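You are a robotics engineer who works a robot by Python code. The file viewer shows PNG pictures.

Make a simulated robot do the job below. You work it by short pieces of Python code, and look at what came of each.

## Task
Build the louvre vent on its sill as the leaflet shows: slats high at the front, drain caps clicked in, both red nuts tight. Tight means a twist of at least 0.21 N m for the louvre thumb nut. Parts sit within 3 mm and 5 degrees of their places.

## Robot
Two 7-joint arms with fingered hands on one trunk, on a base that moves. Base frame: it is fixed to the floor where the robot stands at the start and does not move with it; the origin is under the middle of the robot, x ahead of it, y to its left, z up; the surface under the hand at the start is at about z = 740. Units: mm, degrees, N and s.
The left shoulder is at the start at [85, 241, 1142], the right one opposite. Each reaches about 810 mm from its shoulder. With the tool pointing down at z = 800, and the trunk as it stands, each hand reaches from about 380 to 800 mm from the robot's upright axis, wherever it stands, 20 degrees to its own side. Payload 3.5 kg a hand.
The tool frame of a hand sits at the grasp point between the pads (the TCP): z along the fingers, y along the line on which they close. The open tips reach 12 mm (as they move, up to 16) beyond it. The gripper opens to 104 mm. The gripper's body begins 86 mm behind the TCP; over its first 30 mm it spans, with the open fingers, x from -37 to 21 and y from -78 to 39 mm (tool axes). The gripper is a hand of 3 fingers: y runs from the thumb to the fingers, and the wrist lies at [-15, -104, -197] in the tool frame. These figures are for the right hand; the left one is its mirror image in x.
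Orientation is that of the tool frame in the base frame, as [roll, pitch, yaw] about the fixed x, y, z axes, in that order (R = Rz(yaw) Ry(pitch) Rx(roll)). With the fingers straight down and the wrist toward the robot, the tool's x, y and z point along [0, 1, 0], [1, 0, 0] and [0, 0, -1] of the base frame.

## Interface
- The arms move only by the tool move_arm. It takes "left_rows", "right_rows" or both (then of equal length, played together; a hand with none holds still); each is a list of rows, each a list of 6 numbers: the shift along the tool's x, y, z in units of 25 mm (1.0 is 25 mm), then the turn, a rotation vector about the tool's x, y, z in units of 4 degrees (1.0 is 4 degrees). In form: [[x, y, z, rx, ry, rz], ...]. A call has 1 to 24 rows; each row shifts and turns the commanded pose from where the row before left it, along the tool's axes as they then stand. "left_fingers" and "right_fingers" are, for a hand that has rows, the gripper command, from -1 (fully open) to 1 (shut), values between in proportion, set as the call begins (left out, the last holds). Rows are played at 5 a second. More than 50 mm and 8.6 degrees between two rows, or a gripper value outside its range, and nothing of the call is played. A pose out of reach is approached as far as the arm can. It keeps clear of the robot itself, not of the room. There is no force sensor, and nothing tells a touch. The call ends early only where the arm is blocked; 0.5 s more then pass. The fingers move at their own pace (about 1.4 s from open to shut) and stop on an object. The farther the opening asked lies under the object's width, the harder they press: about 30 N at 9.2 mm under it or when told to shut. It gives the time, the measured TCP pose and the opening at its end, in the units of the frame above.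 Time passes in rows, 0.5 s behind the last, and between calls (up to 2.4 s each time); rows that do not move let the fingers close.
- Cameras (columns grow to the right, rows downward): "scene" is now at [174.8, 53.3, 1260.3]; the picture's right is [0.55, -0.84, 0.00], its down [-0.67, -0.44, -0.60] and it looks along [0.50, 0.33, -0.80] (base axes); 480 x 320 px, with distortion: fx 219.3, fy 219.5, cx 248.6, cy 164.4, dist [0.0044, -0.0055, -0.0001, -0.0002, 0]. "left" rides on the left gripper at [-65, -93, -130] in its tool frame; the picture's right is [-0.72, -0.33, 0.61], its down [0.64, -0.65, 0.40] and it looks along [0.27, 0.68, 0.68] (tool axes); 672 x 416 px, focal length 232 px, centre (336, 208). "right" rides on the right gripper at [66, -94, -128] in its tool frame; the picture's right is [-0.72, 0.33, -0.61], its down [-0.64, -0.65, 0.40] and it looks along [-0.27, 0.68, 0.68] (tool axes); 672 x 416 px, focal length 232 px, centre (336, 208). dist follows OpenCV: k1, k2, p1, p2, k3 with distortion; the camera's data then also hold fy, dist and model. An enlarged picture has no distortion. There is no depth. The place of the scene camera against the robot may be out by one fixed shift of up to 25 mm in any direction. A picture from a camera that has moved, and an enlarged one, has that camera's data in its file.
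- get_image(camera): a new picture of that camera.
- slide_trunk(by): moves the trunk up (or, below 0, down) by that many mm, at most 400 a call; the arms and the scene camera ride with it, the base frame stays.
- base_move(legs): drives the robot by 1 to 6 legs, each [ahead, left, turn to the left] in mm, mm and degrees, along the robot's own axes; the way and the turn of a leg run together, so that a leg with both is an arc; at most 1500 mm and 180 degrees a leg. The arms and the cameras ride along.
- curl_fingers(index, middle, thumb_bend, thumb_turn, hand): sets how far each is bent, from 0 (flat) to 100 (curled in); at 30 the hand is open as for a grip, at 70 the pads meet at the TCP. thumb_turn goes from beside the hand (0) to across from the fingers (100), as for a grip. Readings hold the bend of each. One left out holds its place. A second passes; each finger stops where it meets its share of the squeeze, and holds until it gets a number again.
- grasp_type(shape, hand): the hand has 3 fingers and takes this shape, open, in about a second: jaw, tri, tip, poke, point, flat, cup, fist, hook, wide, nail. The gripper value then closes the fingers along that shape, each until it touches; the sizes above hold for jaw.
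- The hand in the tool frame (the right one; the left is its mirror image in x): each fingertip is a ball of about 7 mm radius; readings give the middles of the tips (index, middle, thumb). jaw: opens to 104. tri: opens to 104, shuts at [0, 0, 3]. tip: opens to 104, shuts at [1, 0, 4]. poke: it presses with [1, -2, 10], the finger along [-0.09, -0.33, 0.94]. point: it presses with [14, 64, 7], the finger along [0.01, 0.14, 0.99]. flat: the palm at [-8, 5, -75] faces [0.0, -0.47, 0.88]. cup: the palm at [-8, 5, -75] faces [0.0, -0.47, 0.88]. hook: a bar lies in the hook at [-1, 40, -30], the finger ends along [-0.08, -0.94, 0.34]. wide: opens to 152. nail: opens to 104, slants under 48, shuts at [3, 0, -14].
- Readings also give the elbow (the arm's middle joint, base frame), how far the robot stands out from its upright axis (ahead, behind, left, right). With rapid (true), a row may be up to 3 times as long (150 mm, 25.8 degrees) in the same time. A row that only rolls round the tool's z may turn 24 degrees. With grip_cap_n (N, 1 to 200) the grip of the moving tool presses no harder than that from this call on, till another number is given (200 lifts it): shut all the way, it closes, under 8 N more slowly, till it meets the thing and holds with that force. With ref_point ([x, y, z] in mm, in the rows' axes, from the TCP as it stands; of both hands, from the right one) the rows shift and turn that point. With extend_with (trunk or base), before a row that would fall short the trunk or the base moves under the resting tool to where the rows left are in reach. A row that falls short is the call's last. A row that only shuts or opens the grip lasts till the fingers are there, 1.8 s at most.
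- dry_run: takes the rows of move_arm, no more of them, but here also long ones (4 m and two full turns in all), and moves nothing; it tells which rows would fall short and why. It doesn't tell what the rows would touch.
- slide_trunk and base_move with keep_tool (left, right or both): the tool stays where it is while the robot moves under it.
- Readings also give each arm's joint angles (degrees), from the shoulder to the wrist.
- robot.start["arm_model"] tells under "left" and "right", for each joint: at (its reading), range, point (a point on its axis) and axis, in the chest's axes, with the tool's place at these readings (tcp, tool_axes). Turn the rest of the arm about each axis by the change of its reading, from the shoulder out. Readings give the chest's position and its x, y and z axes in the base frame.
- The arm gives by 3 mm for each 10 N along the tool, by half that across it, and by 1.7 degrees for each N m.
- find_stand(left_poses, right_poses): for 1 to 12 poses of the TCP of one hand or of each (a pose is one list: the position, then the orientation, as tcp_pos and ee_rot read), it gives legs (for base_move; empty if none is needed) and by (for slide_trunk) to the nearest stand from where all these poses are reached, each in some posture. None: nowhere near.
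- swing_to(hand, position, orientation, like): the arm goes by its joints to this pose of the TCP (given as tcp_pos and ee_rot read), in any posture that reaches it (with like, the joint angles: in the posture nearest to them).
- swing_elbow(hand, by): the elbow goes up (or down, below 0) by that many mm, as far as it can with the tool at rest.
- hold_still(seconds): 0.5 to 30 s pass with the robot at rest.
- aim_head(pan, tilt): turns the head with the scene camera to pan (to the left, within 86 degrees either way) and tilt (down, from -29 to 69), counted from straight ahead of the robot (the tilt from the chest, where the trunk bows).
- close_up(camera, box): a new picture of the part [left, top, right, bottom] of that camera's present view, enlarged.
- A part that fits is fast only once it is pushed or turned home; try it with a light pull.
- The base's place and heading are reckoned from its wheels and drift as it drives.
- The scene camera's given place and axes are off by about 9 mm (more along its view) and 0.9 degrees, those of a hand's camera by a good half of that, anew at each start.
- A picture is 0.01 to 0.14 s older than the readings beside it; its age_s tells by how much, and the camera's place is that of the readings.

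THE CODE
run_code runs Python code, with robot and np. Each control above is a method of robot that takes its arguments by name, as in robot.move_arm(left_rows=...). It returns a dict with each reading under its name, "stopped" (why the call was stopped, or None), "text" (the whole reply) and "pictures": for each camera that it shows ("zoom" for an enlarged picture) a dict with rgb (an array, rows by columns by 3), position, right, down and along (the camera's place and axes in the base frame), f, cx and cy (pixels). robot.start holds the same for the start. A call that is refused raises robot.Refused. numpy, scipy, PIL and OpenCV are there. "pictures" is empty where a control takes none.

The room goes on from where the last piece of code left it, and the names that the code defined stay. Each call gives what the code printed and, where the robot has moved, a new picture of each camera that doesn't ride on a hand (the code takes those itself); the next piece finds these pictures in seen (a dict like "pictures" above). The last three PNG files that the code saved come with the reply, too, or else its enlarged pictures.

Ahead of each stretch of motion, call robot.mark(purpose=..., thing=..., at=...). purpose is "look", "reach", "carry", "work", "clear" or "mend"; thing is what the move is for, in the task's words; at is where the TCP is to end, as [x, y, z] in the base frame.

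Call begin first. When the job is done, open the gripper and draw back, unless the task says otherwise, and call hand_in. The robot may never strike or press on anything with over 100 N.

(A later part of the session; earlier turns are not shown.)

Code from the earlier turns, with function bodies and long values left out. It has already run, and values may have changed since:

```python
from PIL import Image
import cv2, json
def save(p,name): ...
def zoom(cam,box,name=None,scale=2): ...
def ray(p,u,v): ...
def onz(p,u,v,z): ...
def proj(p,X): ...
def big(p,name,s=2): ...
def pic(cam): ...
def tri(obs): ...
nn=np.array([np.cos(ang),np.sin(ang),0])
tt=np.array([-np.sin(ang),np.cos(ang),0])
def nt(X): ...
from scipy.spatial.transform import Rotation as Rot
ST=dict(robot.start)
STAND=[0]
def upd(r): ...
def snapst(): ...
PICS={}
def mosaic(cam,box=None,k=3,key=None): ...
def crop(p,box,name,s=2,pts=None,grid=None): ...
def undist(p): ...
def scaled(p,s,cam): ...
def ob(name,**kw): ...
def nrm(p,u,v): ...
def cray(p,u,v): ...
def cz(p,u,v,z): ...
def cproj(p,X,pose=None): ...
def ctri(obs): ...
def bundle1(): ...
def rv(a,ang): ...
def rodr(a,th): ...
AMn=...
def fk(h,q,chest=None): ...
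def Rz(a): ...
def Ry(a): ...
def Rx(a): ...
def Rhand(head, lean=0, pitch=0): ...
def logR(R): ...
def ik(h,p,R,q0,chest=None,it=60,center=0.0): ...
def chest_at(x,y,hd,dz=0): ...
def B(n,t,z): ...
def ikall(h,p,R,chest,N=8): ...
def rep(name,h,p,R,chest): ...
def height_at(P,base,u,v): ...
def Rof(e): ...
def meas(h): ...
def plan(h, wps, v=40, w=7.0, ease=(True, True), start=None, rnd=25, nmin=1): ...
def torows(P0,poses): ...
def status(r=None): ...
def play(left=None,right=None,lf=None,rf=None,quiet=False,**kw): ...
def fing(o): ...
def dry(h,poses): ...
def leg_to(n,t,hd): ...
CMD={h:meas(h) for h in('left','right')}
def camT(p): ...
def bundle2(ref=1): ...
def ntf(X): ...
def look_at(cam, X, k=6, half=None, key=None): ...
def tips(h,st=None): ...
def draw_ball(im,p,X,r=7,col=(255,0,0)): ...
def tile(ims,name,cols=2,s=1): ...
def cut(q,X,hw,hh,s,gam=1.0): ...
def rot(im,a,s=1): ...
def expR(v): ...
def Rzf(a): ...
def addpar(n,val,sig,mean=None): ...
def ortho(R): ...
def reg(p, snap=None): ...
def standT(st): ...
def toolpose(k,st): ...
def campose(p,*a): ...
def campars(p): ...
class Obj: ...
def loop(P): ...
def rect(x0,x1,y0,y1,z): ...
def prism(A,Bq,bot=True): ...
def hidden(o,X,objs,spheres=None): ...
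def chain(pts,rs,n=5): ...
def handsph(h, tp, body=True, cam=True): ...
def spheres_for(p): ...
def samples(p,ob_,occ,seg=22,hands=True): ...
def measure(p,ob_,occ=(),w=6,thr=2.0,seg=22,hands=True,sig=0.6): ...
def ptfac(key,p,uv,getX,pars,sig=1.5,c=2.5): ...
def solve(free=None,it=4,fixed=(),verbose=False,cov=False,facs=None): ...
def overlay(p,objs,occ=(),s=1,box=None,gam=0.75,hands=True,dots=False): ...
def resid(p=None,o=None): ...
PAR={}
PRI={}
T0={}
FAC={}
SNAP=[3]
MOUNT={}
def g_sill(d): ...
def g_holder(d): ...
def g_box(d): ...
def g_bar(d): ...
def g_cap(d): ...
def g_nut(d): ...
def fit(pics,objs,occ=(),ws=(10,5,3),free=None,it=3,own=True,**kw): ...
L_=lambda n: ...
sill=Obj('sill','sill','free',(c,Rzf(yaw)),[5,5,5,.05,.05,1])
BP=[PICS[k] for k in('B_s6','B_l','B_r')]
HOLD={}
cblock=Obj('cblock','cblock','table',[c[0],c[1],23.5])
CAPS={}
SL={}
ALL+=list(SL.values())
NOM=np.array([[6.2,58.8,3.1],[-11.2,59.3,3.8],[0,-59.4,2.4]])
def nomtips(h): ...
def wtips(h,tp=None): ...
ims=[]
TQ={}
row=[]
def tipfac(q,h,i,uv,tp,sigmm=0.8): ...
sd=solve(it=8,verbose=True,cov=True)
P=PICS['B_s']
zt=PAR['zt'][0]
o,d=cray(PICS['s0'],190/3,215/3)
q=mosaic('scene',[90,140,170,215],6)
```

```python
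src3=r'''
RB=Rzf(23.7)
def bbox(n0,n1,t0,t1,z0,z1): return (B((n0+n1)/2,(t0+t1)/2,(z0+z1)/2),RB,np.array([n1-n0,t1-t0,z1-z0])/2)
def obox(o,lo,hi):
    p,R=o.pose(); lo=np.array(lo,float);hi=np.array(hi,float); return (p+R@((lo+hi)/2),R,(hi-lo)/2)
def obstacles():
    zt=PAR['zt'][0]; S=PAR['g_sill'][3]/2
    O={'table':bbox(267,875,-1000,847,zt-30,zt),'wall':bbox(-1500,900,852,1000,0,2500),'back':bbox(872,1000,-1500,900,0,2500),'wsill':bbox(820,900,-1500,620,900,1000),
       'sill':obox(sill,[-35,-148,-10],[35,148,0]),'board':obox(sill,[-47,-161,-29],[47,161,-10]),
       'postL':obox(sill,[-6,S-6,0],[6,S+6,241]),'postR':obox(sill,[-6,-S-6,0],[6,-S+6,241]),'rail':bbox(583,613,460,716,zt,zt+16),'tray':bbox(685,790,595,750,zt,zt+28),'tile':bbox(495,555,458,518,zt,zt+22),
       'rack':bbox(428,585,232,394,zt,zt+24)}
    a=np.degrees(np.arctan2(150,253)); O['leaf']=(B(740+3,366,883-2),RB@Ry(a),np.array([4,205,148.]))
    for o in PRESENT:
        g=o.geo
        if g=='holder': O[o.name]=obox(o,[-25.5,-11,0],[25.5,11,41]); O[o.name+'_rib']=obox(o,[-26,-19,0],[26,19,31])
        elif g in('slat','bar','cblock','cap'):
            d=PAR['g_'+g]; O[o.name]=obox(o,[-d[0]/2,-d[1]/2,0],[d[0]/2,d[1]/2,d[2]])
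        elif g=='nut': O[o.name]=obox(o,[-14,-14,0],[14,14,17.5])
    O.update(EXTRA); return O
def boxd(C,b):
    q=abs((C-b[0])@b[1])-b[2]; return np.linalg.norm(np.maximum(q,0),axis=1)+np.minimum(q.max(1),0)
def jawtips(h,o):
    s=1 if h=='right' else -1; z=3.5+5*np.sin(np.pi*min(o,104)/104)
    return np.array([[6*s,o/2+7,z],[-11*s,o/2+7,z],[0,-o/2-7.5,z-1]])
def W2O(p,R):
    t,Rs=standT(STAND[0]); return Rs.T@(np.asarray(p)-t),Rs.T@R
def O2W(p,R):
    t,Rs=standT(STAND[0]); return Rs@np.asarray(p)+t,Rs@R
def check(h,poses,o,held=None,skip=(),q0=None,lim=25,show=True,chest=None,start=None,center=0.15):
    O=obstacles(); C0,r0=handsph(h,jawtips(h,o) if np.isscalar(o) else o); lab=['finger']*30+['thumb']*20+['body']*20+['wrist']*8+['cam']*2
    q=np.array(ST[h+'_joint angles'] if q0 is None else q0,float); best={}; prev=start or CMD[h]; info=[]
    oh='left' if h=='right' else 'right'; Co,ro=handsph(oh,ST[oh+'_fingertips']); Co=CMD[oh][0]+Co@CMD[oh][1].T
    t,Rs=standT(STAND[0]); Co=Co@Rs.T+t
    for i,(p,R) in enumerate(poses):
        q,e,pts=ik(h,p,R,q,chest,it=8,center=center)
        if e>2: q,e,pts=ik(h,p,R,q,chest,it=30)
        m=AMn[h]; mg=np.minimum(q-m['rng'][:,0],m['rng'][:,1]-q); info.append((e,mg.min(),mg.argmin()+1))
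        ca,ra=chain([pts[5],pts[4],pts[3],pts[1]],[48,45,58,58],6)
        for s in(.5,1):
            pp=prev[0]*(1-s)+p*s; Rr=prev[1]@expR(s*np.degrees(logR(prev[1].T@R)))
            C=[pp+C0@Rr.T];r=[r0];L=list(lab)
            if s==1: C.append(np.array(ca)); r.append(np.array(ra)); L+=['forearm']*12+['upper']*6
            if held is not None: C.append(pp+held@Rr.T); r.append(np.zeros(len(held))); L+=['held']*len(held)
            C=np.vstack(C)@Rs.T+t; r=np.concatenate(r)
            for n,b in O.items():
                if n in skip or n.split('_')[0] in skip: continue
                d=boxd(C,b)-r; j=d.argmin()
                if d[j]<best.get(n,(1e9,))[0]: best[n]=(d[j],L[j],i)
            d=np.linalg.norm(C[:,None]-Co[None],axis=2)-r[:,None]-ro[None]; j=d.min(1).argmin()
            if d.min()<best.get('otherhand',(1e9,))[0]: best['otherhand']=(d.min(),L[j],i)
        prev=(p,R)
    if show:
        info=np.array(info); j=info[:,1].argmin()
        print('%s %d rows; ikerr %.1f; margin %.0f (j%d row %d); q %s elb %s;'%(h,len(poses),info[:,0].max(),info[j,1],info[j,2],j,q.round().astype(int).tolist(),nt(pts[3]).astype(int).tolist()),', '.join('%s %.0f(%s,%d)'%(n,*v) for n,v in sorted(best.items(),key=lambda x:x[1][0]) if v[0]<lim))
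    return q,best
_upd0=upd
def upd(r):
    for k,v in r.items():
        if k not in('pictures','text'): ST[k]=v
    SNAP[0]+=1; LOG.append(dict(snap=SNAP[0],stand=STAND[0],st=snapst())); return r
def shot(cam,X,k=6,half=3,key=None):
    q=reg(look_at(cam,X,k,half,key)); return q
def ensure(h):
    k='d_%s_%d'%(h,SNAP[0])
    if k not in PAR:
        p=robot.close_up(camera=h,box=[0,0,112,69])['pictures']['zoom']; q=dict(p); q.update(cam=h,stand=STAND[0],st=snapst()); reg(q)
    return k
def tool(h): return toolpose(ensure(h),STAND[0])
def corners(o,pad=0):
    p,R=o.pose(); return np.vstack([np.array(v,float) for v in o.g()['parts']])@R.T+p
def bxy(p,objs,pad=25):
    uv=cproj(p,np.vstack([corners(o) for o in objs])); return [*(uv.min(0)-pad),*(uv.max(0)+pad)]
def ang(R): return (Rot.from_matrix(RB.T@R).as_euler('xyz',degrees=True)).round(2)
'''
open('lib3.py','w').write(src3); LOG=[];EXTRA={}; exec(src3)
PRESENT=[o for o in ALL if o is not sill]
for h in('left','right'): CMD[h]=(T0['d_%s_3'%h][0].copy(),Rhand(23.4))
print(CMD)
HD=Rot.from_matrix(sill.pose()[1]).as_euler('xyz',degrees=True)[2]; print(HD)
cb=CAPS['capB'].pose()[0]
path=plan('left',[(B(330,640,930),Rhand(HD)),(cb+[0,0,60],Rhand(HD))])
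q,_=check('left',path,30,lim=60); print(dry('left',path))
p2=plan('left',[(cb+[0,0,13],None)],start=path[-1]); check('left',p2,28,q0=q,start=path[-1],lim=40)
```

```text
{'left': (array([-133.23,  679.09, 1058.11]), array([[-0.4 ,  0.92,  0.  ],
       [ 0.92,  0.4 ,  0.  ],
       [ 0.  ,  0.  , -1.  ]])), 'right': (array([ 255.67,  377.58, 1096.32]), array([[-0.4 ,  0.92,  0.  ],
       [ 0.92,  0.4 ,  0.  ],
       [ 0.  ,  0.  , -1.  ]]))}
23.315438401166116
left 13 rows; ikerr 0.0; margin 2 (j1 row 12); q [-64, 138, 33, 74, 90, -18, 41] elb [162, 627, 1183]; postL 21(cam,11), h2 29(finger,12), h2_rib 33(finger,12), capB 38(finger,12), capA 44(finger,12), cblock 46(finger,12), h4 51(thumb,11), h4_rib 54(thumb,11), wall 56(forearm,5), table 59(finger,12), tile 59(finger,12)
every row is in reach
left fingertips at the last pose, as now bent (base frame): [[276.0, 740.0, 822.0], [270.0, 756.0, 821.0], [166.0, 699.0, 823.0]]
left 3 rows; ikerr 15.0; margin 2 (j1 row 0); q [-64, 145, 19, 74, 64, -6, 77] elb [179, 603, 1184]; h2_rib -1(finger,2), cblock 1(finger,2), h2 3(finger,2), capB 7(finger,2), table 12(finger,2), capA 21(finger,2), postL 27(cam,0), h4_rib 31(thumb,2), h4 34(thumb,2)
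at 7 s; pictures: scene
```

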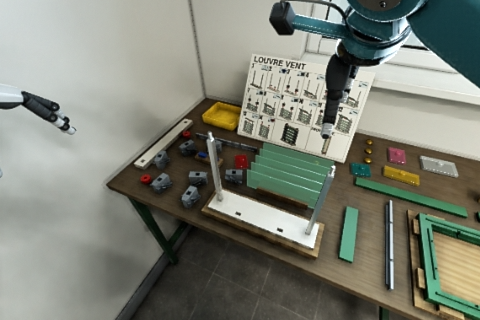

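```python
q=mosaic('scene',[0,70,90,150],6); reg(q); big(q,'a.png',2); Qf=q
o,R=tool('left')
def totool(X,h='left'):
    o,R=tool(h); return ((np.asarray(X)-o)@R).round(1)
print('PIP',totool(ctri([(TQ['left',0],(284,67)),('B_s',(157,355))])[0]),'DIP',totool(ctri([(TQ['left',0],(378,125)),('B_s',(200,385))])[0]))
def onx(p,u,v,x,h='left'):
    o,R=tool(h); c,d=cray(p,u,v); c=(c-o)@R; d=d@R; return (c+d*(x-c[0])/d[0]).round(1)
print('knuckle',onx(PICS['B_s'],70,290,-10),'thumb cap',onx(TQ['left',1],990-672,100,-10))
ch=(np.array(ST['chest position']),np.array(ST['chest axes']).T)
rep('hover','left',cb+[0,0,60],Rhand(HD),ch)
for a,q,pts in ikall('left',cb+[0,0,60],Rhand(HD),ch,20): print(round(a),q.round(),nt(pts[3]))
for cen in(0,0.5,2): check('left',path,30,center=cen)
```

```text
PIP [-20.   39.3 -40.5] DIP [-17.6  49.1 -15. ]
knuckle [-10.   29.5 -80.8] thumb cap [-10.  -52.5 -15. ]
hover left | m61 q[67, 50, -58, 74, 55, -54, 23] el[115, 652, 1038] || m55 q[59, 45, -42, 74, 49, -60, 17] el[112, 638, 1008]
61 [ 67.  50. -58.  74.  55. -54.  22.] [ 115.  652. 1037.]
55 [ 59.  45. -42.  74.  49. -60.  17.] [ 112.  638. 1008.]
41 [ 49.  27.  -7.  74.  28. -74.  -1.] [118. 571. 947.]
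37 [ 49.  16.   9.  74.  15. -78. -13.] [131. 523. 933.]
23 [  87.   53.  -91.   74. -113.   42. -149.] [ 127.  662. 1092.]
10 [102. -13. 118.  74. 121.  50.  99.] [ 227.  393. 1139.]
8 [ 74. -15.  70.  74. -32. -72. -57.] [ 198.  384. 1017.]
4 [ -62.  140.   29.   74.  -87.   16. -139.] [ 166.  619. 1190.]
2 [-64. 138.  34.  74.  89. -18.  41.] [ 161.  627. 1182.]
2 [  49.   19.    4.   74. -160.   77.  170.] [126. 539. 936.]
left 13 rows; ikerr 0.2; margin 6 (j6 row 0); q [55, 41, -32, 74, 44, -64, 12] elb [112, 624, 989]; postL 21(cam,11)
left 13 rows; ikerr 0.8; margin 2 (j1 row 12); q [-64, 138, 34, 74, 89, -18, 41] elb [161, 627, 1182]; postL 21(cam,11)
left 13 rows; ikerr 0.0; margin 2 (j1 row 12); q [-64, 138, 34, 74, 89, -18, 41] elb [161, 627, 1182]; postL 21(cam,11)
at 7 s; pictures: a.png
```

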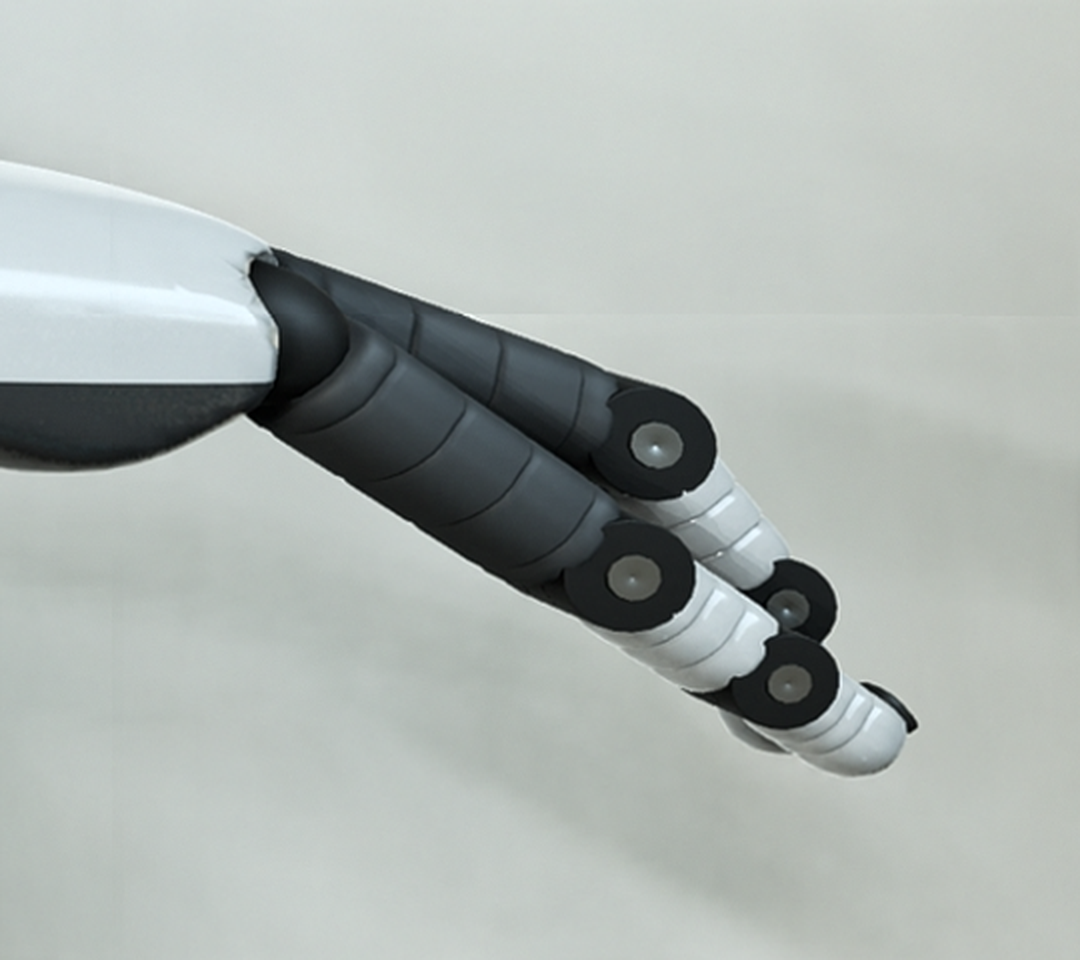

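```python
src3b=r'''
def handsph(h,tp,body=True,cam=True):
    sg=1 if h=='right' else -1; tp=np.array(tp,float)*[sg,1,1]; C=[];Rr=[]
    for t,kx in ((tp[0],14),(tp[1],-13)):
        kn=np.array([kx,24,-81.]); d=t-kn; L=np.linalg.norm(d); bow=np.sqrt(max(0,91.5**2-L**2))/2
        nrm_=np.array([0,d[2],-d[1]]); nrm_/=np.linalg.norm(nrm_)
        c,r=chain([t,kn+d*.79+nrm_*bow*.6,kn+d*.49+nrm_*bow*.9,kn],[7.5,8.5,9.5,11]); C+=c;Rr+=r
    t=tp[2]; kn=np.array([0,-40,-90.]); d=t-kn; L=np.linalg.norm(d); bow=np.sqrt(max(0,104**2-L**2))/2*0.4
    nrm_=np.array([0,-d[2],d[1]]); nrm_/=np.linalg.norm(nrm_)
    c,r=chain([t,kn+d*.8+nrm_*bow*.7,kn+d*.5+nrm_*bow,kn+d*.25+nrm_*bow*.5,kn],[8,9.5,12,17,17]); C+=c;Rr+=r
    for x in (-14,7):
        c,r=chain([(x,20,-86),(x,-15,-105),(x*.8-3,-45,-122)],[14,17,22]); C+=c;Rr+=r
    c,r=chain([(-15,-55,-132),(-15,-80,-165),(-15,-104,-197)],[36,42,48],4); C+=c;Rr+=r
    if cam: C+=[np.array([69,-102,-137.]),np.array([35,-95,-150.])];Rr+=[22,14]
    return np.array(C)*[sg,1,1],np.array(Rr)
def mark(pur,thing,p): robot.mark(purpose=pur,thing=thing,at=[float(round(x,1)) for x in p])
'''
open('lib3.py','a').write(src3b); exec(src3b)
check.__defaults__=tuple(0.0 if x==0.15 else x for x in check.__defaults__)
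Rc=Rhand(HD); gp=cb+Rc@np.array([-2.0,0,0])
path=plan('left',[(B(330,645,930),Rc),(gp+[0,0,58],Rc)])
q,_=check('left',path,30,lim=40)
p2=plan('left',[(gp+[0,0,13],None)],start=path[-1]); check('left',p2,26,q0=q,start=path[-1],lim=30)
print(dry('left',path+p2))
mark('reach','drain cap',gp+[0,0,13])
play(left=path,lf=fing(26))
print(ST['left_fingertips'],ST['chest position'])
```

```text
left 13 rows; ikerr 0.2; margin 6 (j6 row 0); q [55, 41, -32, 74, 44, -64, 13] elb [112, 624, 989]; postL 20(cam,11), h2 28(finger,12), h2_rib 31(finger,12), capB 36(finger,12)
left 3 rows; ikerr 0.2; margin 53 (j6 row 0); q [52, 39, -33, 69, 42, -57, 11] elb [109, 615, 975]; cblock 1(finger,2), capB 6(finger,2), h2_rib 6(finger,2), h2 11(finger,2), table 12(finger,2), capA 22(finger,2), postL 26(cam,0)
left hand would fall short: row 16 (row 16: joint 1, 2 at its end (1 is at the shoulder); short by 5.0 mm and 0.0 degrees; another posture of the arm reaches the last pose; with extend_with the robot looks for a place from which the rows are in reach)
left fingertips at the last pose, as now bent (base frame): [[276.0, 738.0, 775.0], [271.0, 754.0, 774.0], [167.0, 697.0, 776.0]]
left tcp [219.9 720.4 822.7] err [-0.9 -0.8  0.2] [-0.04  0.09  0.08] open 26.6 elb [ 163.  628. 1184.] q [-64, 138, 34, 74, 87, -19, 44]
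right tcp [ 255.4  378.  1096.3] err [-0.3  0.4 -0. ] [-0.09 -0.04  0.  ] open 103.4 elb [ 223.  -20. 1175.] q [105, 1, -66, 83, 53, -106, 70]
[[-6.7, 19.7, 4.1], [11.2, 19.9, 3.7], [-0.3, -21.0, 2.1]] [-164.3, 145.5, 1145.7]
at 11 s; pictures: scene
```

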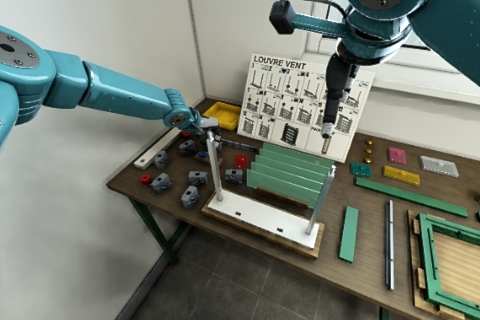

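```python
check.__defaults__=check.__defaults__[:-1]+(0.6,)
near=[CAPS['capA'],CAPS['capB'],cblock,HOLD['h2'],HOLD['h3'],HOLD['h4']]
cl=reg(mosaic('left',[330,60,672,416],4,'C_l')); cs=shot('scene',np.vstack([corners(o) for o in (cblock,HOLD['h5'],HOLD['h3'])]+[wtips('left',ST['left_fingertips'])]),6,5,'C_s')
cr=reg(mosaic('right',[0,30,224,300],4,'C_r'))
Image.fromarray(overlay(cl,ALL)).save('a.png'); Image.fromarray(overlay(cs,ALL,s=2)).save('b.png'); Image.fromarray(overlay(cr,ALL)).save('c.png')
```

```text
at 11 s; pictures: a.png, b.png, c.png
```

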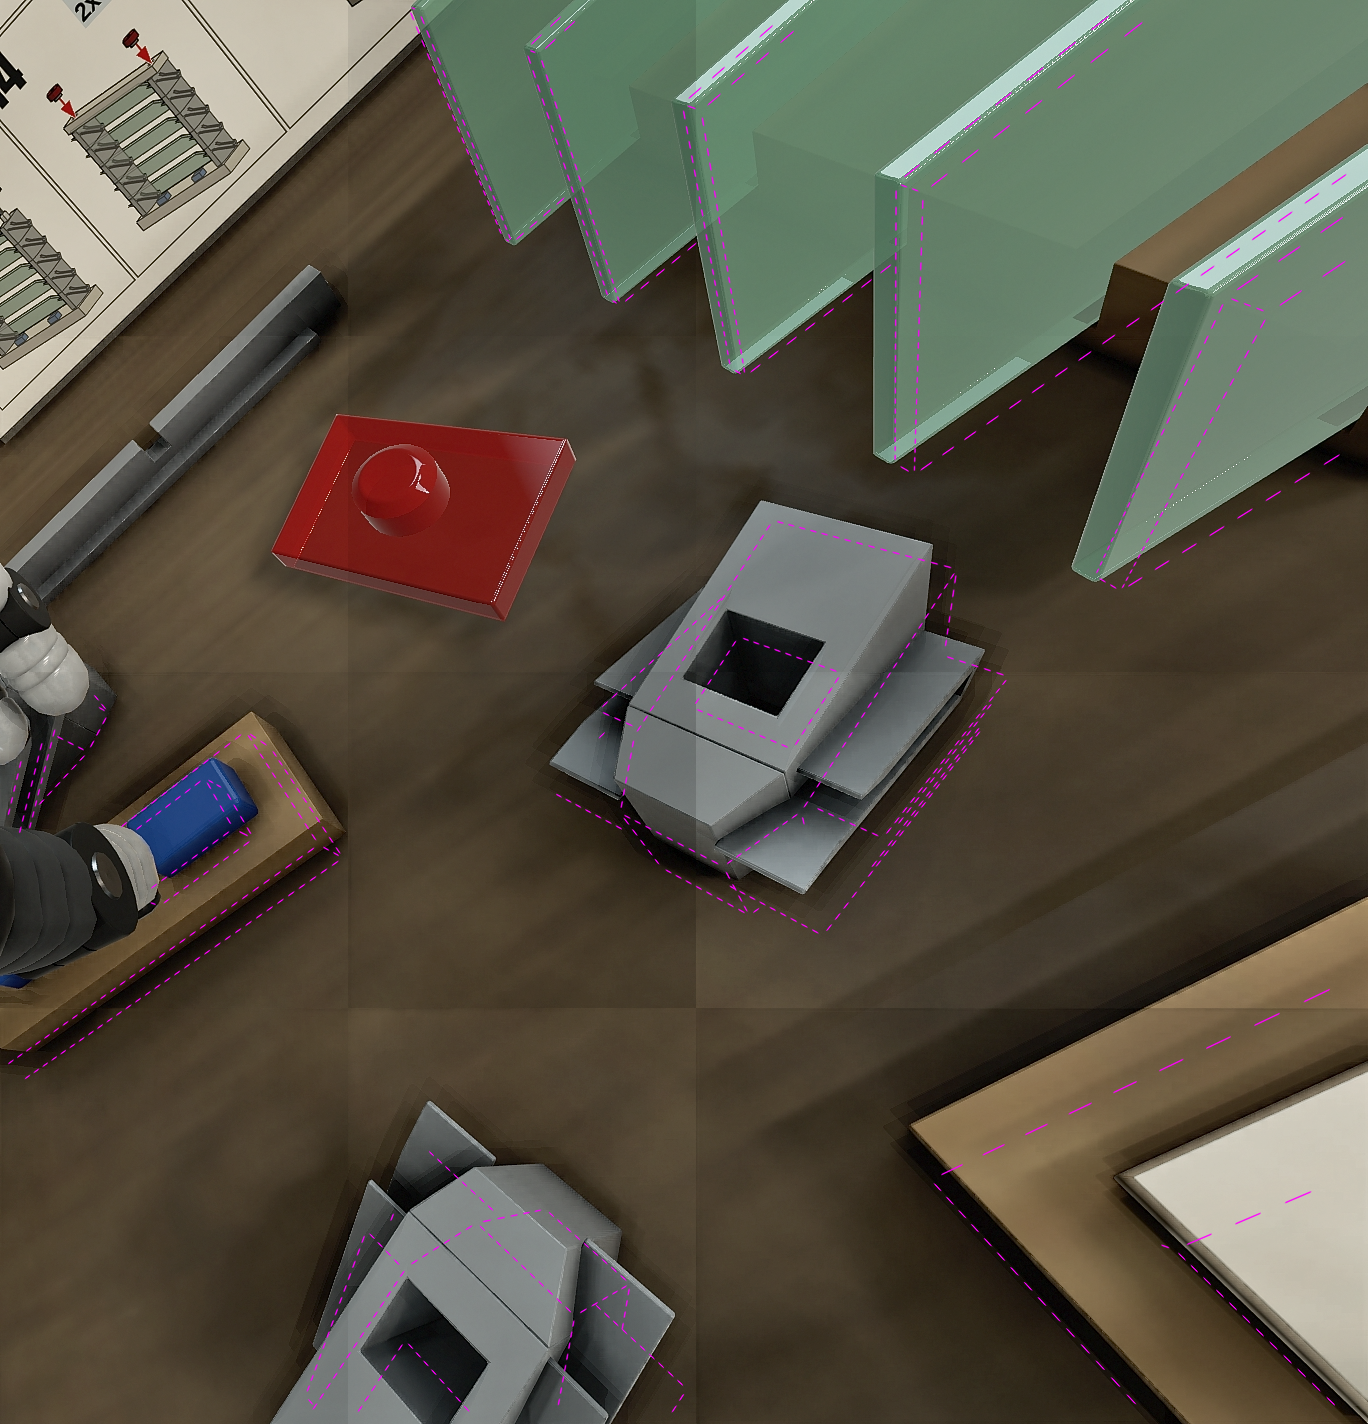

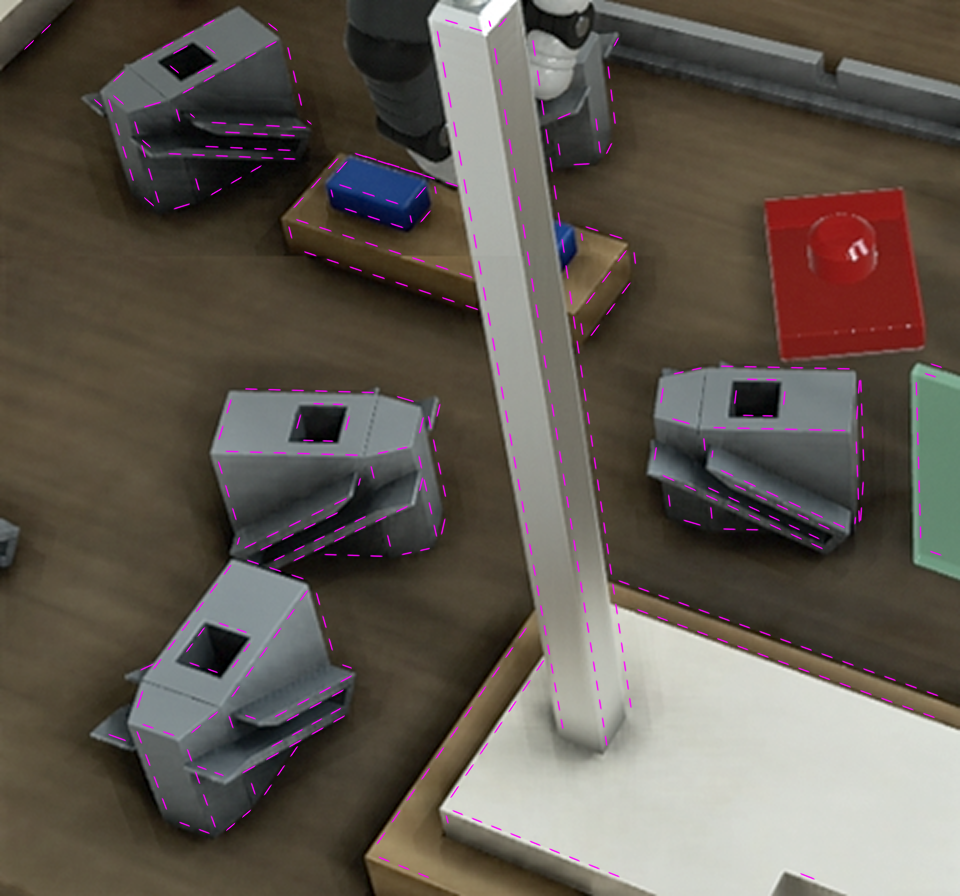

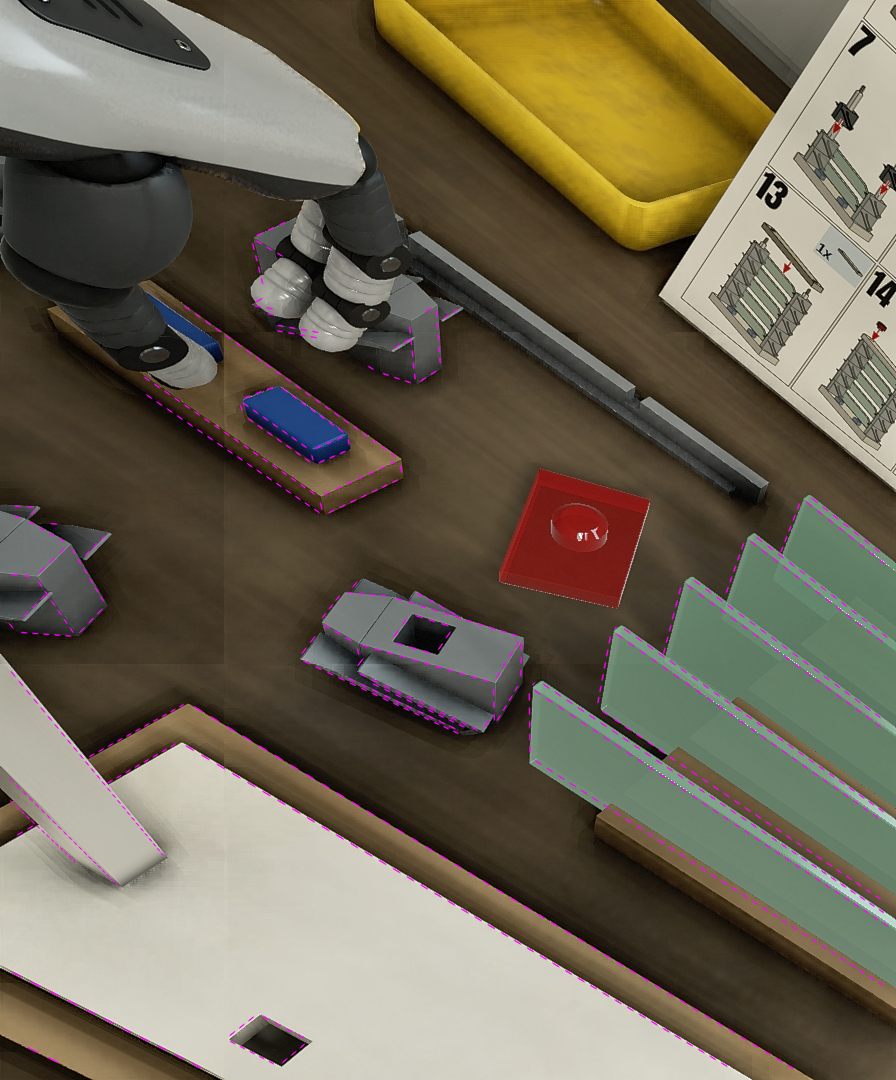

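```python
def ptobj(p,o,loc,uv,sig=2):
    loc=np.array(loc,float)
    def gx():
        a,R=o.pose(); return a+R@loc
    ptfac(('q',id(p),o.name,tuple(loc)),p,uv,gx,[x for x in o.pars() if not x.startswith('g_')],sig=sig,c=20)
def dropq():
    for k in [k for k in FAC if k[0]=='q']: FAC.pop(k)
addpar('tipoff',np.zeros(6),[1,2.5,2.5]*2)
def tipfac(q,h,i,uv,tp,sigmm=0.8):
    k='d_%s_%d'%(h,q['snap']); st=q['stand']; tp=np.array(tp,float); sg=np.array([1 if h=='right' else -1,1,1])
    def gx():
        o,R=toolpose(k,st); return o+R@(tp+sg*(PAR['tipoff'][3:] if i==2 else PAR['tipoff'][:3]))
    o,R=campose(q); sc=q['f']/((gx()-o)@R[:,2])
    ptfac(('t',id(q),h,i),q,uv,gx,[k,'tipoff'],sig=sigmm*sc,c=3)
for (c,j),h,i,uv,s in [(('left',0),'left',0,(394,187),.8),(('left',0),'left',1,(318,261),.8),(('right',0),'right',0,(229,178),.8),(('right',0),'right',1,(309,254),.8),
    (('scene',0),'left',0,(237.9,175),1.2),(('scene',1),'right',1,(236.7,174.2),1.0),(('scene',2),'right',2,(201.7,171.7),1.2),(('left',1),'left',2,(390,262),1.5),(('right',1),'right',2,(206,296),1.5)]:
    tipfac(TQ[c,j],h,i,uv,nomtips(h)[i],s)
h3=HOLD['h3']
for o,loc,uv in[(h3,(-25.4,10.8,40.5),(932,544)),(h3,(-25.4,-10.8,40.5),(761,501)),(h3,(6.3,6.3,40.5),(779,715)),(sill,(34.2,146.5,0),(1135,1177)),(cblock,(15.6,-48.8,13.1),(252,712)),(cblock,(-15.6,-48.8,13.1),(342,828)),(HOLD['h4'],(6.3,6.3,40.5),(412,1279)),(SL[0],(1.7,113,69),(1172,280)),(SL[4],(-1.7,113,0),(515,244))]:
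    ptobj(cl,o,loc,uv,1.5)
solve([cl['d'],'cal_left'],it=5); 
fit([cs,cr],ALL,ws=(8,4),free=[cs['d'],cr['d']])
solve(it=4,verbose=True); dropq()
fit([cl],ALL,ws=(8,),free=[cl['d']],seg=30)
for w in(4,3):
    for p in (cl,cs,cr):
        for o in ALL: measure(p,o,ALL,w=w,seg=30)
    sd=solve(it=3,verbose=True,cov=True)
def calrep():
    for k in PAR:
        if k[:2] in('ca','zt','ti') or k.endswith('_%d'%SNAP[0]): print(k,PAR[k],sd.get(k))
calrep(); print(PAR['g_sill'],PAR['g_holder'],PAR['g_cap'],PAR['g_slat'],PAR['g_cblock'])
for k,f in FAC.items():
    if k[0]=='t': print(f['p']['cam'],k[2:],(f['f']()*f['w']).round(1),end='; ')
for o in ALL: print(o.name,ntf(o.pose()[0]),end='; ')
Image.fromarray(overlay(cl,ALL)).save('a.png')
```

```text
cost 736.6 step 5.217
cost 673.7 step 0.451
cost 670.1 step 0.075
cost 669.5 step 0.021
cost 717.3 step 6.1
cost 657.9 step 0.555
cost 639.7 step 0.374
cost 582.3 step 0.278
cost 570.7 step 0.165
cost 565.3 step 0.093
cal_scene [ 0.29 -0.08  0.32  1.07 -3.04  1.95 -0.01  3.69 25.75] [0.07 0.1  0.1  1.51 3.23 3.61 1.99 1.67 4.73]
cal_left [ 0.11 -0.22  0.2   1.8  -5.59 -5.73] [0.08 0.07 0.08 0.63 1.17 1.04]
cal_right [-0.22  0.17  0.43 -6.78  4.04 -3.21] [0.09 0.08 0.08 0.54 1.17 1.08]
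zt [749.22] [0.95]
d_left_4 [-2.41  0.51  1.95 -0.03 -0.07 -0.01] [0.46 0.48 0.41 0.06 0.06 0.06]
d_scene_4 [ 0.52 -0.24 -0.02  0.01 -0.06 -0.08] [0.61 0.61 0.64 0.07 0.07 0.07]
d_right_4 [-0.08  0.2  -0.13 -0.02 -0.02 -0.03] [0.4  0.4  0.4  0.06 0.06 0.06]
tipoff [ 0.61 -5.55 -3.85  0.24 -6.78 -2.69] [0.57 1.34 1.21 0.71 1.34 1.55]
[296.94  69.37  10.08 253.47  11.91 220.36   3.08   8.91  59.42 -21.69  15.84   8.89 324.79  94.95  14.   239.  ] [ 25.71  25.65  13.9   10.85   6.94  41.14   6.47  35.15  20.58   2.96   5.06  18.81 -26.63  18.2   28.48] [13.52 27.14  9.65  8.   15.    9.  ] [  3.57 229.81  72.35] [31.64 98.97 13.35]
left ('left', 0) [0.4 0.4]; left ('left', 1) [0.1 0.3]; right ('right', 0) [ 1.1 -0.3]; right ('right', 1) [ 1.6 -0.3]; scene ('left', 0) [2.1 1.2]; scene ('right', 1) [-0.1  0.7]; scene ('right', 2) [0.1 1.3]; left ('left', 2) [-0.3 -0.6]; right ('right', 2) [ 0.7 -1.5]; sill [341.6 342.  778.8]; h7 [412.3 738.4 749.2]; h1 [500.3 690.6 749.2]; h2 [548.8 607.9 749.2]; h6 [328.4 670.2 749.2]; h4 [391.8 575.2 749.2]; h5 [319.8 558.7 749.2]; h3 [444.3 474.8 749.2]; cblock [491.9 598.3 749.2]; bar [514.4 799.5 749.2]; capA [492.1 623.  763.5]; capB [491.8 573.7 763.4]; nutF [329.  735.9 749.2]; nutB [574.9 748.8 749.2]; slat1 [439.2 311.5 757.1]; slat2 [470.7 311.  756.4]; slat3 [504.9 310.8 756.5]; slat4 [537.8 310.6 756.2]; slat5 [571.7 310.5 756. ];
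at 11 s; pictures: a.png
```

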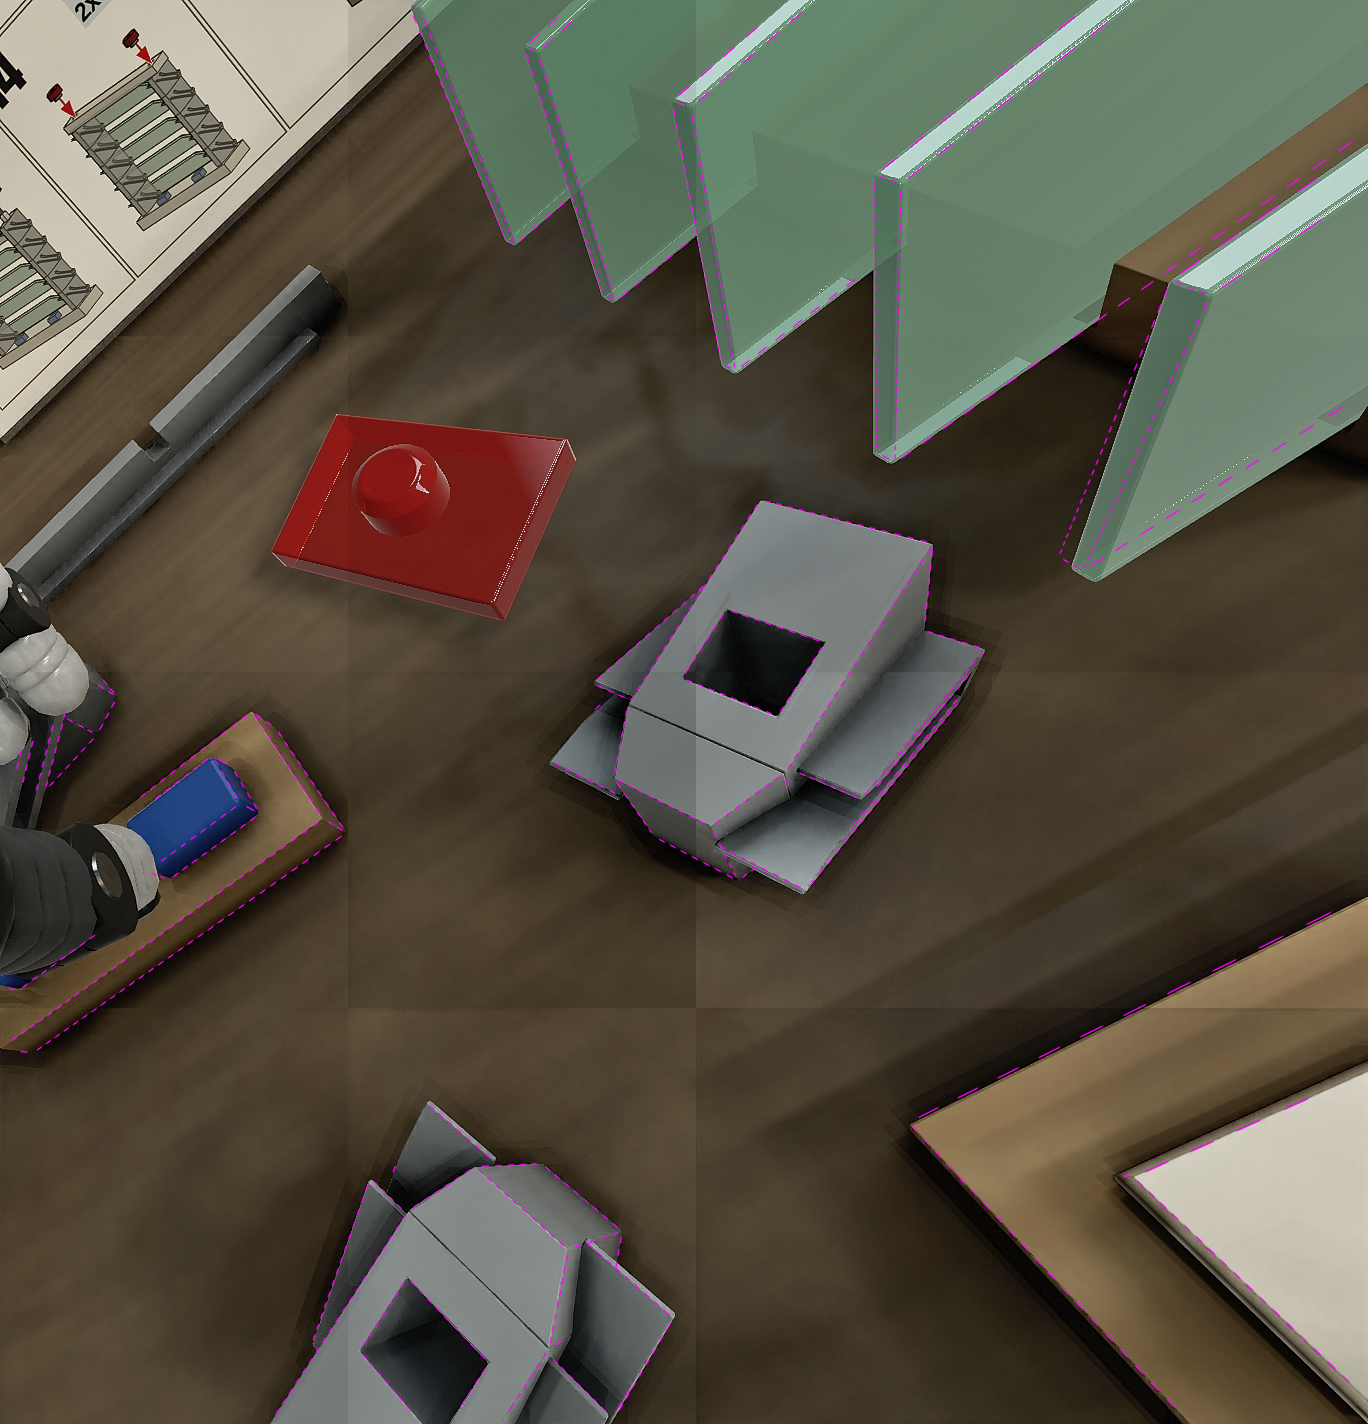

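```python
T=fk('left',ST['left_joint angles']); print('fk-reading',T[0]-meas('left')[0],np.degrees(logR(T[1]@meas('left')[1].T)), 'T0-cmd',T0['d_left_4'][0]-CMD['left'][0])
o,R=camT(cl); m,Rm=MOUNT['left']; print('cam-derived',o-ortho(R)@Rm.T@m,meas('left')[0])
tp=np.array(ST['left_fingertips']); X=wtips('left',tp)
ql=shot('left',X,6); qr=shot('right',X,6)
def fingview(q,h,tp,s=2,hw=160,hh=160):
    X=wtips(h,tp); c=cproj(q,X.mean(0)); l,t=int(max(0,c[0]-hw)),int(max(0,c[1]-hh))
    im=(255*(q['rgb']/255.)**.75).astype(np.uint8)[t:t+2*hh,l:l+2*hw]; im=cv2.resize(im,None,fx=s,fy=s,interpolation=cv2.INTER_CUBIC)
    qq=dict(q); qq.update(f=q['f']*s,cx=(q['cx']-l)*s,cy=(q['cy']-t)*s,rgb=im.copy())
    for x in X: draw_ball(im,qq,x)
    print(cproj(qq,X).round().tolist()); return qq,im
qa,ia=fingview(ql,'left',tp,2,170,200); qb,ib=fingview(qr,'left',tp,2,170,200)
tile([ia,ib],'a.png')
```

```text
fk-reading [1.85 0.27 1.6 ] [-0.   -0.05  0.03] T0-cmd [-0.7  -0.68 -0.31]
cam-derived [220.25 720.64 821.72] [219.9 720.4 822.7]
[[365.0, 143.0], [175.0, 297.0], [509.0, 689.0]]
[[527.0, 412.0], [381.0, 301.0], [93.0, 495.0]]
at 11 s; pictures: a.png
```

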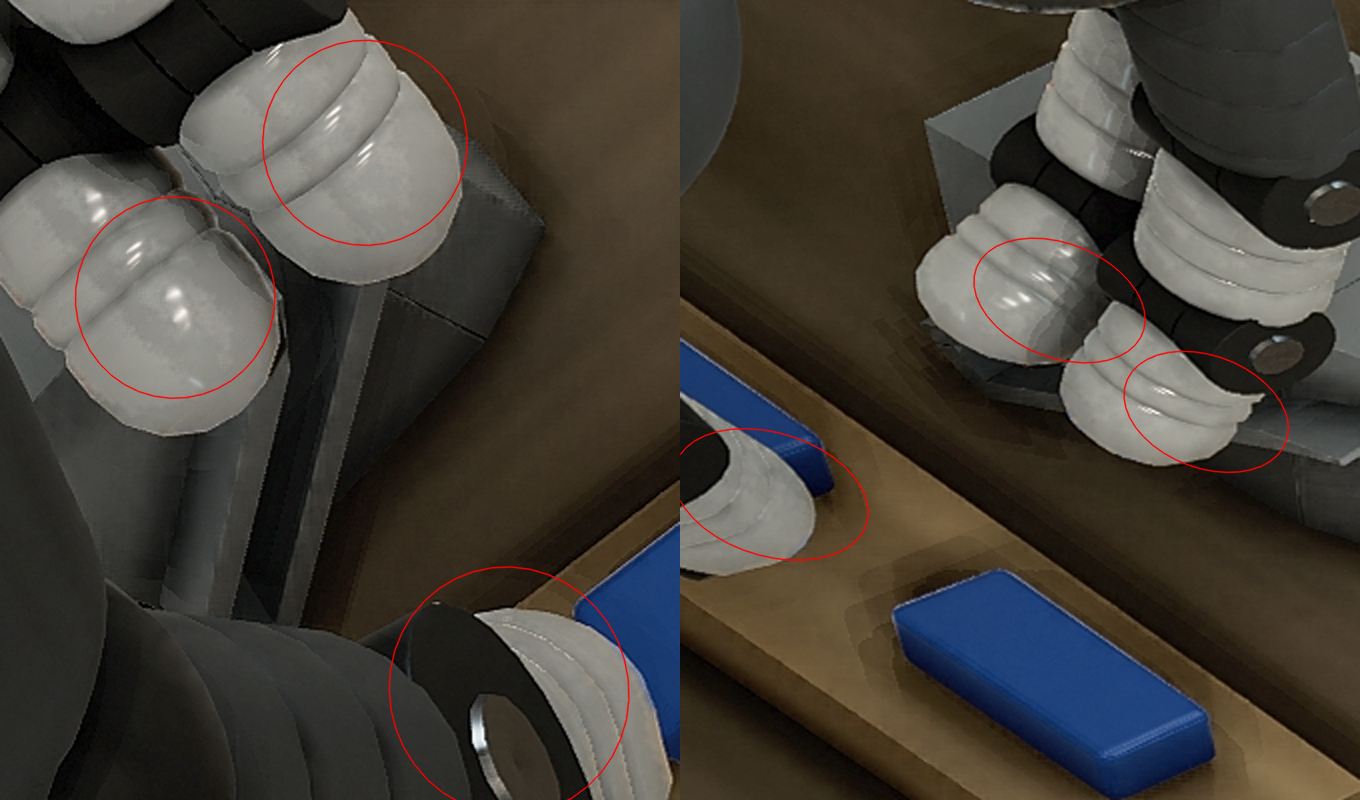

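```python
tpn=np.array([[-6.3,20.1,4],[11.1,20.1,4],[0,-20.9,2.5]])
for q_,i,uv,s in[(qa,0,(359,182),.6),(qa,1,(170,335),.6),(qb,0,(462,406),.7),(qb,1,(321,303),.7),(qb,2,(40,510),1.0)]: tipfac(q_,'left',i,uv,tpn[i],s)
PRI['tipoff']=(np.zeros(6),np.array([.4,.6,1.2,.4,1.,1.5]))
for k in PAR:
    if k.startswith('d_left') or k.startswith('d_right'): PRI[k]=(np.zeros(6),np.array([.9]*3+[.12]*3))
sd=solve(it=8,verbose=True,cov=True); calrep()
print(PAR['g_sill'][:6],[ (k,PAR[k]) for k in ('d_left_2','d_left_3','d_right_2','d_right_3','stand0')])
for k,f in FAC.items():
    if k[0]=='t': print(f['p']['cam'],k[2:],(f['f']()*f['w']).round(1),end='; ')
print(); print(totool(CAPS['capB'].pose()[0]),totool(cblock.pose()[0]+[0,0,PAR['g_cblock'][2]]),ntf(CAPS['capB'].pose()[0]),ntf(sill.pose()[0]))
```

```text
cost 576.5 step 5.571
cost 577.6 step 0.277
cost 577.5 step 0.076
cost 577.4 step 0.023
cost 577.4 step 0.014
cost 577.4 step 0.013
cost 577.4 step 0.013
cost 577.4 step 0.013
cal_scene [ 0.3  -0.06  0.34  1.17 -2.74  1.34  5.16  5.13 23.33] [0.07 0.1  0.1  1.54 3.23 3.62 1.83 1.73 4.71]
cal_left [ 0.12 -0.21  0.22  1.51 -0.85 -4.  ] [0.09 0.08 0.1  0.6  0.68 0.9 ]
cal_right [-0.23  0.17  0.45 -6.7   7.76 -1.65] [0.1  0.09 0.1  0.56 0.86 0.94]
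zt [749.51] [0.86]
d_left_4 [-3.96 -0.01  3.05 -0.03 -0.1  -0.01] [0.57 0.59 0.53 0.07 0.07 0.08]
d_scene_4 [ 0.44 -0.22 -0.    0.01 -0.05 -0.07] [0.62 0.62 0.64 0.07 0.07 0.07]
d_right_4 [-0.58  0.68 -0.39 -0.03 -0.02 -0.04] [0.57 0.54 0.55 0.08 0.08 0.08]
tipoff [ 0.25 -1.02 -1.75  0.25 -0.85  0.27] [0.33 0.52 0.83 0.36 0.69 1.05]
[295.63  69.07  10.03 252.36  11.85 219.38] [('d_left_2', array([ 1.3 , -1.04, -0.41,  0.07,  0.02, -0.01])), ('d_left_3', array([ 1.07, -0.26, -0.66, -0.01,  0.01,  0.01])), ('d_right_2', array([-0.61,  0.5 , -0.02,  0.07,  0.05,  0.06])), ('d_right_3', array([-0.63,  0.52, -0.47, -0.01, -0.  , -0.03])), ('stand0', array([0.04, 1.57, 0.17]))]
left ('left', 0) [0.1 1.3]; left ('left', 1) [-0.1  1.2]; right ('right', 0) [ 1.4 -0.3]; right ('right', 1) [ 1.8 -0.4]; scene ('left', 0) [2.3 1.4]; scene ('right', 1) [0.5 1.2]; scene ('right', 2) [0.3 1.6]; left ('left', 2) [-0.4 -1.3]; right ('right', 2) [ 1.1 -3.1]; left ('left', 0) [-0.4  0.4]; left ('left', 1) [0. 1.]; right ('left', 0) [2.5 0.1]; right ('left', 1) [ 1.4 -0.7]; right ('left', 2) [-0.9 -0.4]; 
[ 0.4  7.  61.7] [25.   7.  62.4] [494.5 573.2 763.6] [344.8 342.6 778.9]
at 11 s; pictures: none, as the robot has not moved
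```

```python
src4=r'''
def cproj(p,X,pose=None):
    o,R=pose or campose(p); Y=(np.asarray(X,float)-o)@R; k=PAR['f_'+p['cam']]
    x=Y[...,0]/Y[...,2];y=Y[...,1]/Y[...,2]; s=1+k[0]/100+k[3]/100*np.minimum(x*x+y*y,4)
    return np.stack([p['cx']+p['f']*(x*s+k[1]/100),p['cy']+p.get('fy',p['f'])*(y*s+k[2]/100)],-1)
def campars(p): return ['cal_'+p['cam'],'f_'+p['cam'],p['d']]+(['stand%d'%p['stand']] if 'stand%d'%p['stand'] in PAR else [])
def ptfac(key,p,uv,getX,pars,sig=1.5,c=2.5):
    xy=nrm(p,*uv); m=np.array([p['cx']+p['f']*xy[0],p['cy']+p.get('fy',p['f'])*xy[1]])
    FAC[key]=dict(f=lambda:cproj(p,getX())-m,w=np.ones(2)/sig,c=c*sig,pars=list(dict.fromkeys(campars(p)+pars)),p=p,o=None)
'''
exec(src4); open('lib4.py','w').write(src4)
for c in('scene','left','right'): addpar('f_'+c,np.zeros(4),[1.5,.7,.7,.5])
for k,f in list(FAC.items()):
    if k[0]=='e': f['pars'].append('f_'+f['p']['cam'])
    else:
        cv=dict(zip(f['f'].__code__.co_freevars,[c.cell_contents for c in f['f'].__closure__])); p=cv['p']; xy=cv['xy']; gX=cv['getX']
        m=np.array([p['cx']+p['f']*xy[0],p['cy']+p.get('fy',p['f'])*xy[1]])
        f['f']=(lambda p=p,gX=gX,m=m:cproj(p,gX())-m); f['pars'].append('f_'+p['cam'])
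for rep_ in range(2):
    sd=solve(it=5,verbose=True,cov=True)
    for p in BP+[cl,cs,cr,PICS['A_l']]:
        for o in ALL: measure(p,o,ALL,w=3,seg=30)
sd=solve(it=4,cov=True);calrep()
for c in('scene','left','right'): print(c,PAR['f_'+c],sd['f_'+c])
print(PAR['g_sill'][:6],[ (k,PAR[k]) for k in ('d_left_2','d_left_3','d_right_2','d_right_3','stand0')])
for k,f in FAC.items():
    if k[0]=='t': print(f['p']['cam'],k[2:],(f['f']()*f['w']).round(1),end='; ')
print(); print(totool(CAPS['capB'].pose()[0]),totool(cblock.pose()[0]+[0,0,PAR['g_cblock'][2]]),ntf(CAPS['capB'].pose()[0]),ntf(sill.pose()[0]))
```

```text
cost 577.5 step 0.952
cost 576.4 step 0.168
cost 577.0 step 0.044
cost 577.3 step 0.025
cost 577.4 step 0.03
cost 541.6 step 0.307
cost 540.2 step 0.125
cost 539.8 step 0.085
cost 538.6 step 0.088
cost 536.8 step 0.138
cal_scene [ 0.17 -0.04  0.34  1.32 -2.9   2.03  5.27  5.   23.75] [0.11 0.11 0.1  1.57 3.23 3.73 1.84 1.75 4.72]
cal_left [ 0.12 -0.17  0.22  1.31 -1.25 -5.05] [0.1  0.1  0.1  0.6  0.71 0.95]
cal_right [-0.23  0.19  0.41 -6.82  7.7  -2.42] [0.11 0.12 0.1  0.58 0.89 1.09]
zt [749.72] [0.87]
d_left_4 [-3.81 -0.03  2.65  0.   -0.05  0.  ] [0.58 0.59 0.56 0.07 0.08 0.08]
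d_scene_4 [ 0.4  -0.17  0.09  0.01 -0.06 -0.07] [0.62 0.62 0.65 0.07 0.07 0.07]
d_right_4 [-0.51  0.68 -0.34 -0.02 -0.01 -0.03] [0.57 0.55 0.56 0.08 0.08 0.08]
tipoff [ 0.26 -0.94 -1.78  0.23 -0.92  0.12] [0.34 0.52 0.83 0.36 0.7  1.05]
scene [-0.01  0.07  0.13  0.11] [0.17 0.1  0.17 0.16]
left [ 0.34 -0.13 -0.08  0.09] [0.14 0.13 0.1  0.05]
right [ 0.2   0.23 -0.03 -0.  ] [0.16 0.17 0.12 0.06]
[295.4   69.01  10.06 252.07  11.84 219.45] [('d_left_2', array([ 1.35, -0.94, -0.31,  0.04,  0.04, -0.01])), ('d_left_3', array([ 0.9 , -0.32, -0.34,  0.01, -0.05, -0.02])), ('d_right_2', array([-0.57,  0.44, -0.03,  0.06,  0.04,  0.06])), ('d_right_3', array([-0.65,  0.59, -0.38, -0.01, -0.01, -0.03])), ('stand0', array([0.38, 1.67, 0.21]))]
left ('left', 0) [0.1 1.4]; left ('left', 1) [-0.2  1.3]; right ('right', 0) [ 1.2 -0.3]; right ('right', 1) [ 1.7 -0.4]; scene ('left', 0) [1.3 1.2]; scene ('right', 1) [0.6 1. ]; scene ('right', 2) [0.3 1.6]; left ('left', 2) [-0.5 -1.3]; right ('right', 2) [ 0.9 -3.1]; left ('left', 0) [-0.4  0.5]; left ('left', 1) [0. 1.]; right ('left', 0) [3.  0.2]; right ('left', 1) [ 1.8 -0.6]; right ('left', 2) [-0.8 -0.4]; 
[ 0.1  6.7 61. ] [24.6  6.7 61.9] [494.3 572.9 763.8] [344.9 342.5 779.1]
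at 11 s; pictures: none, as the robot has not moved
```

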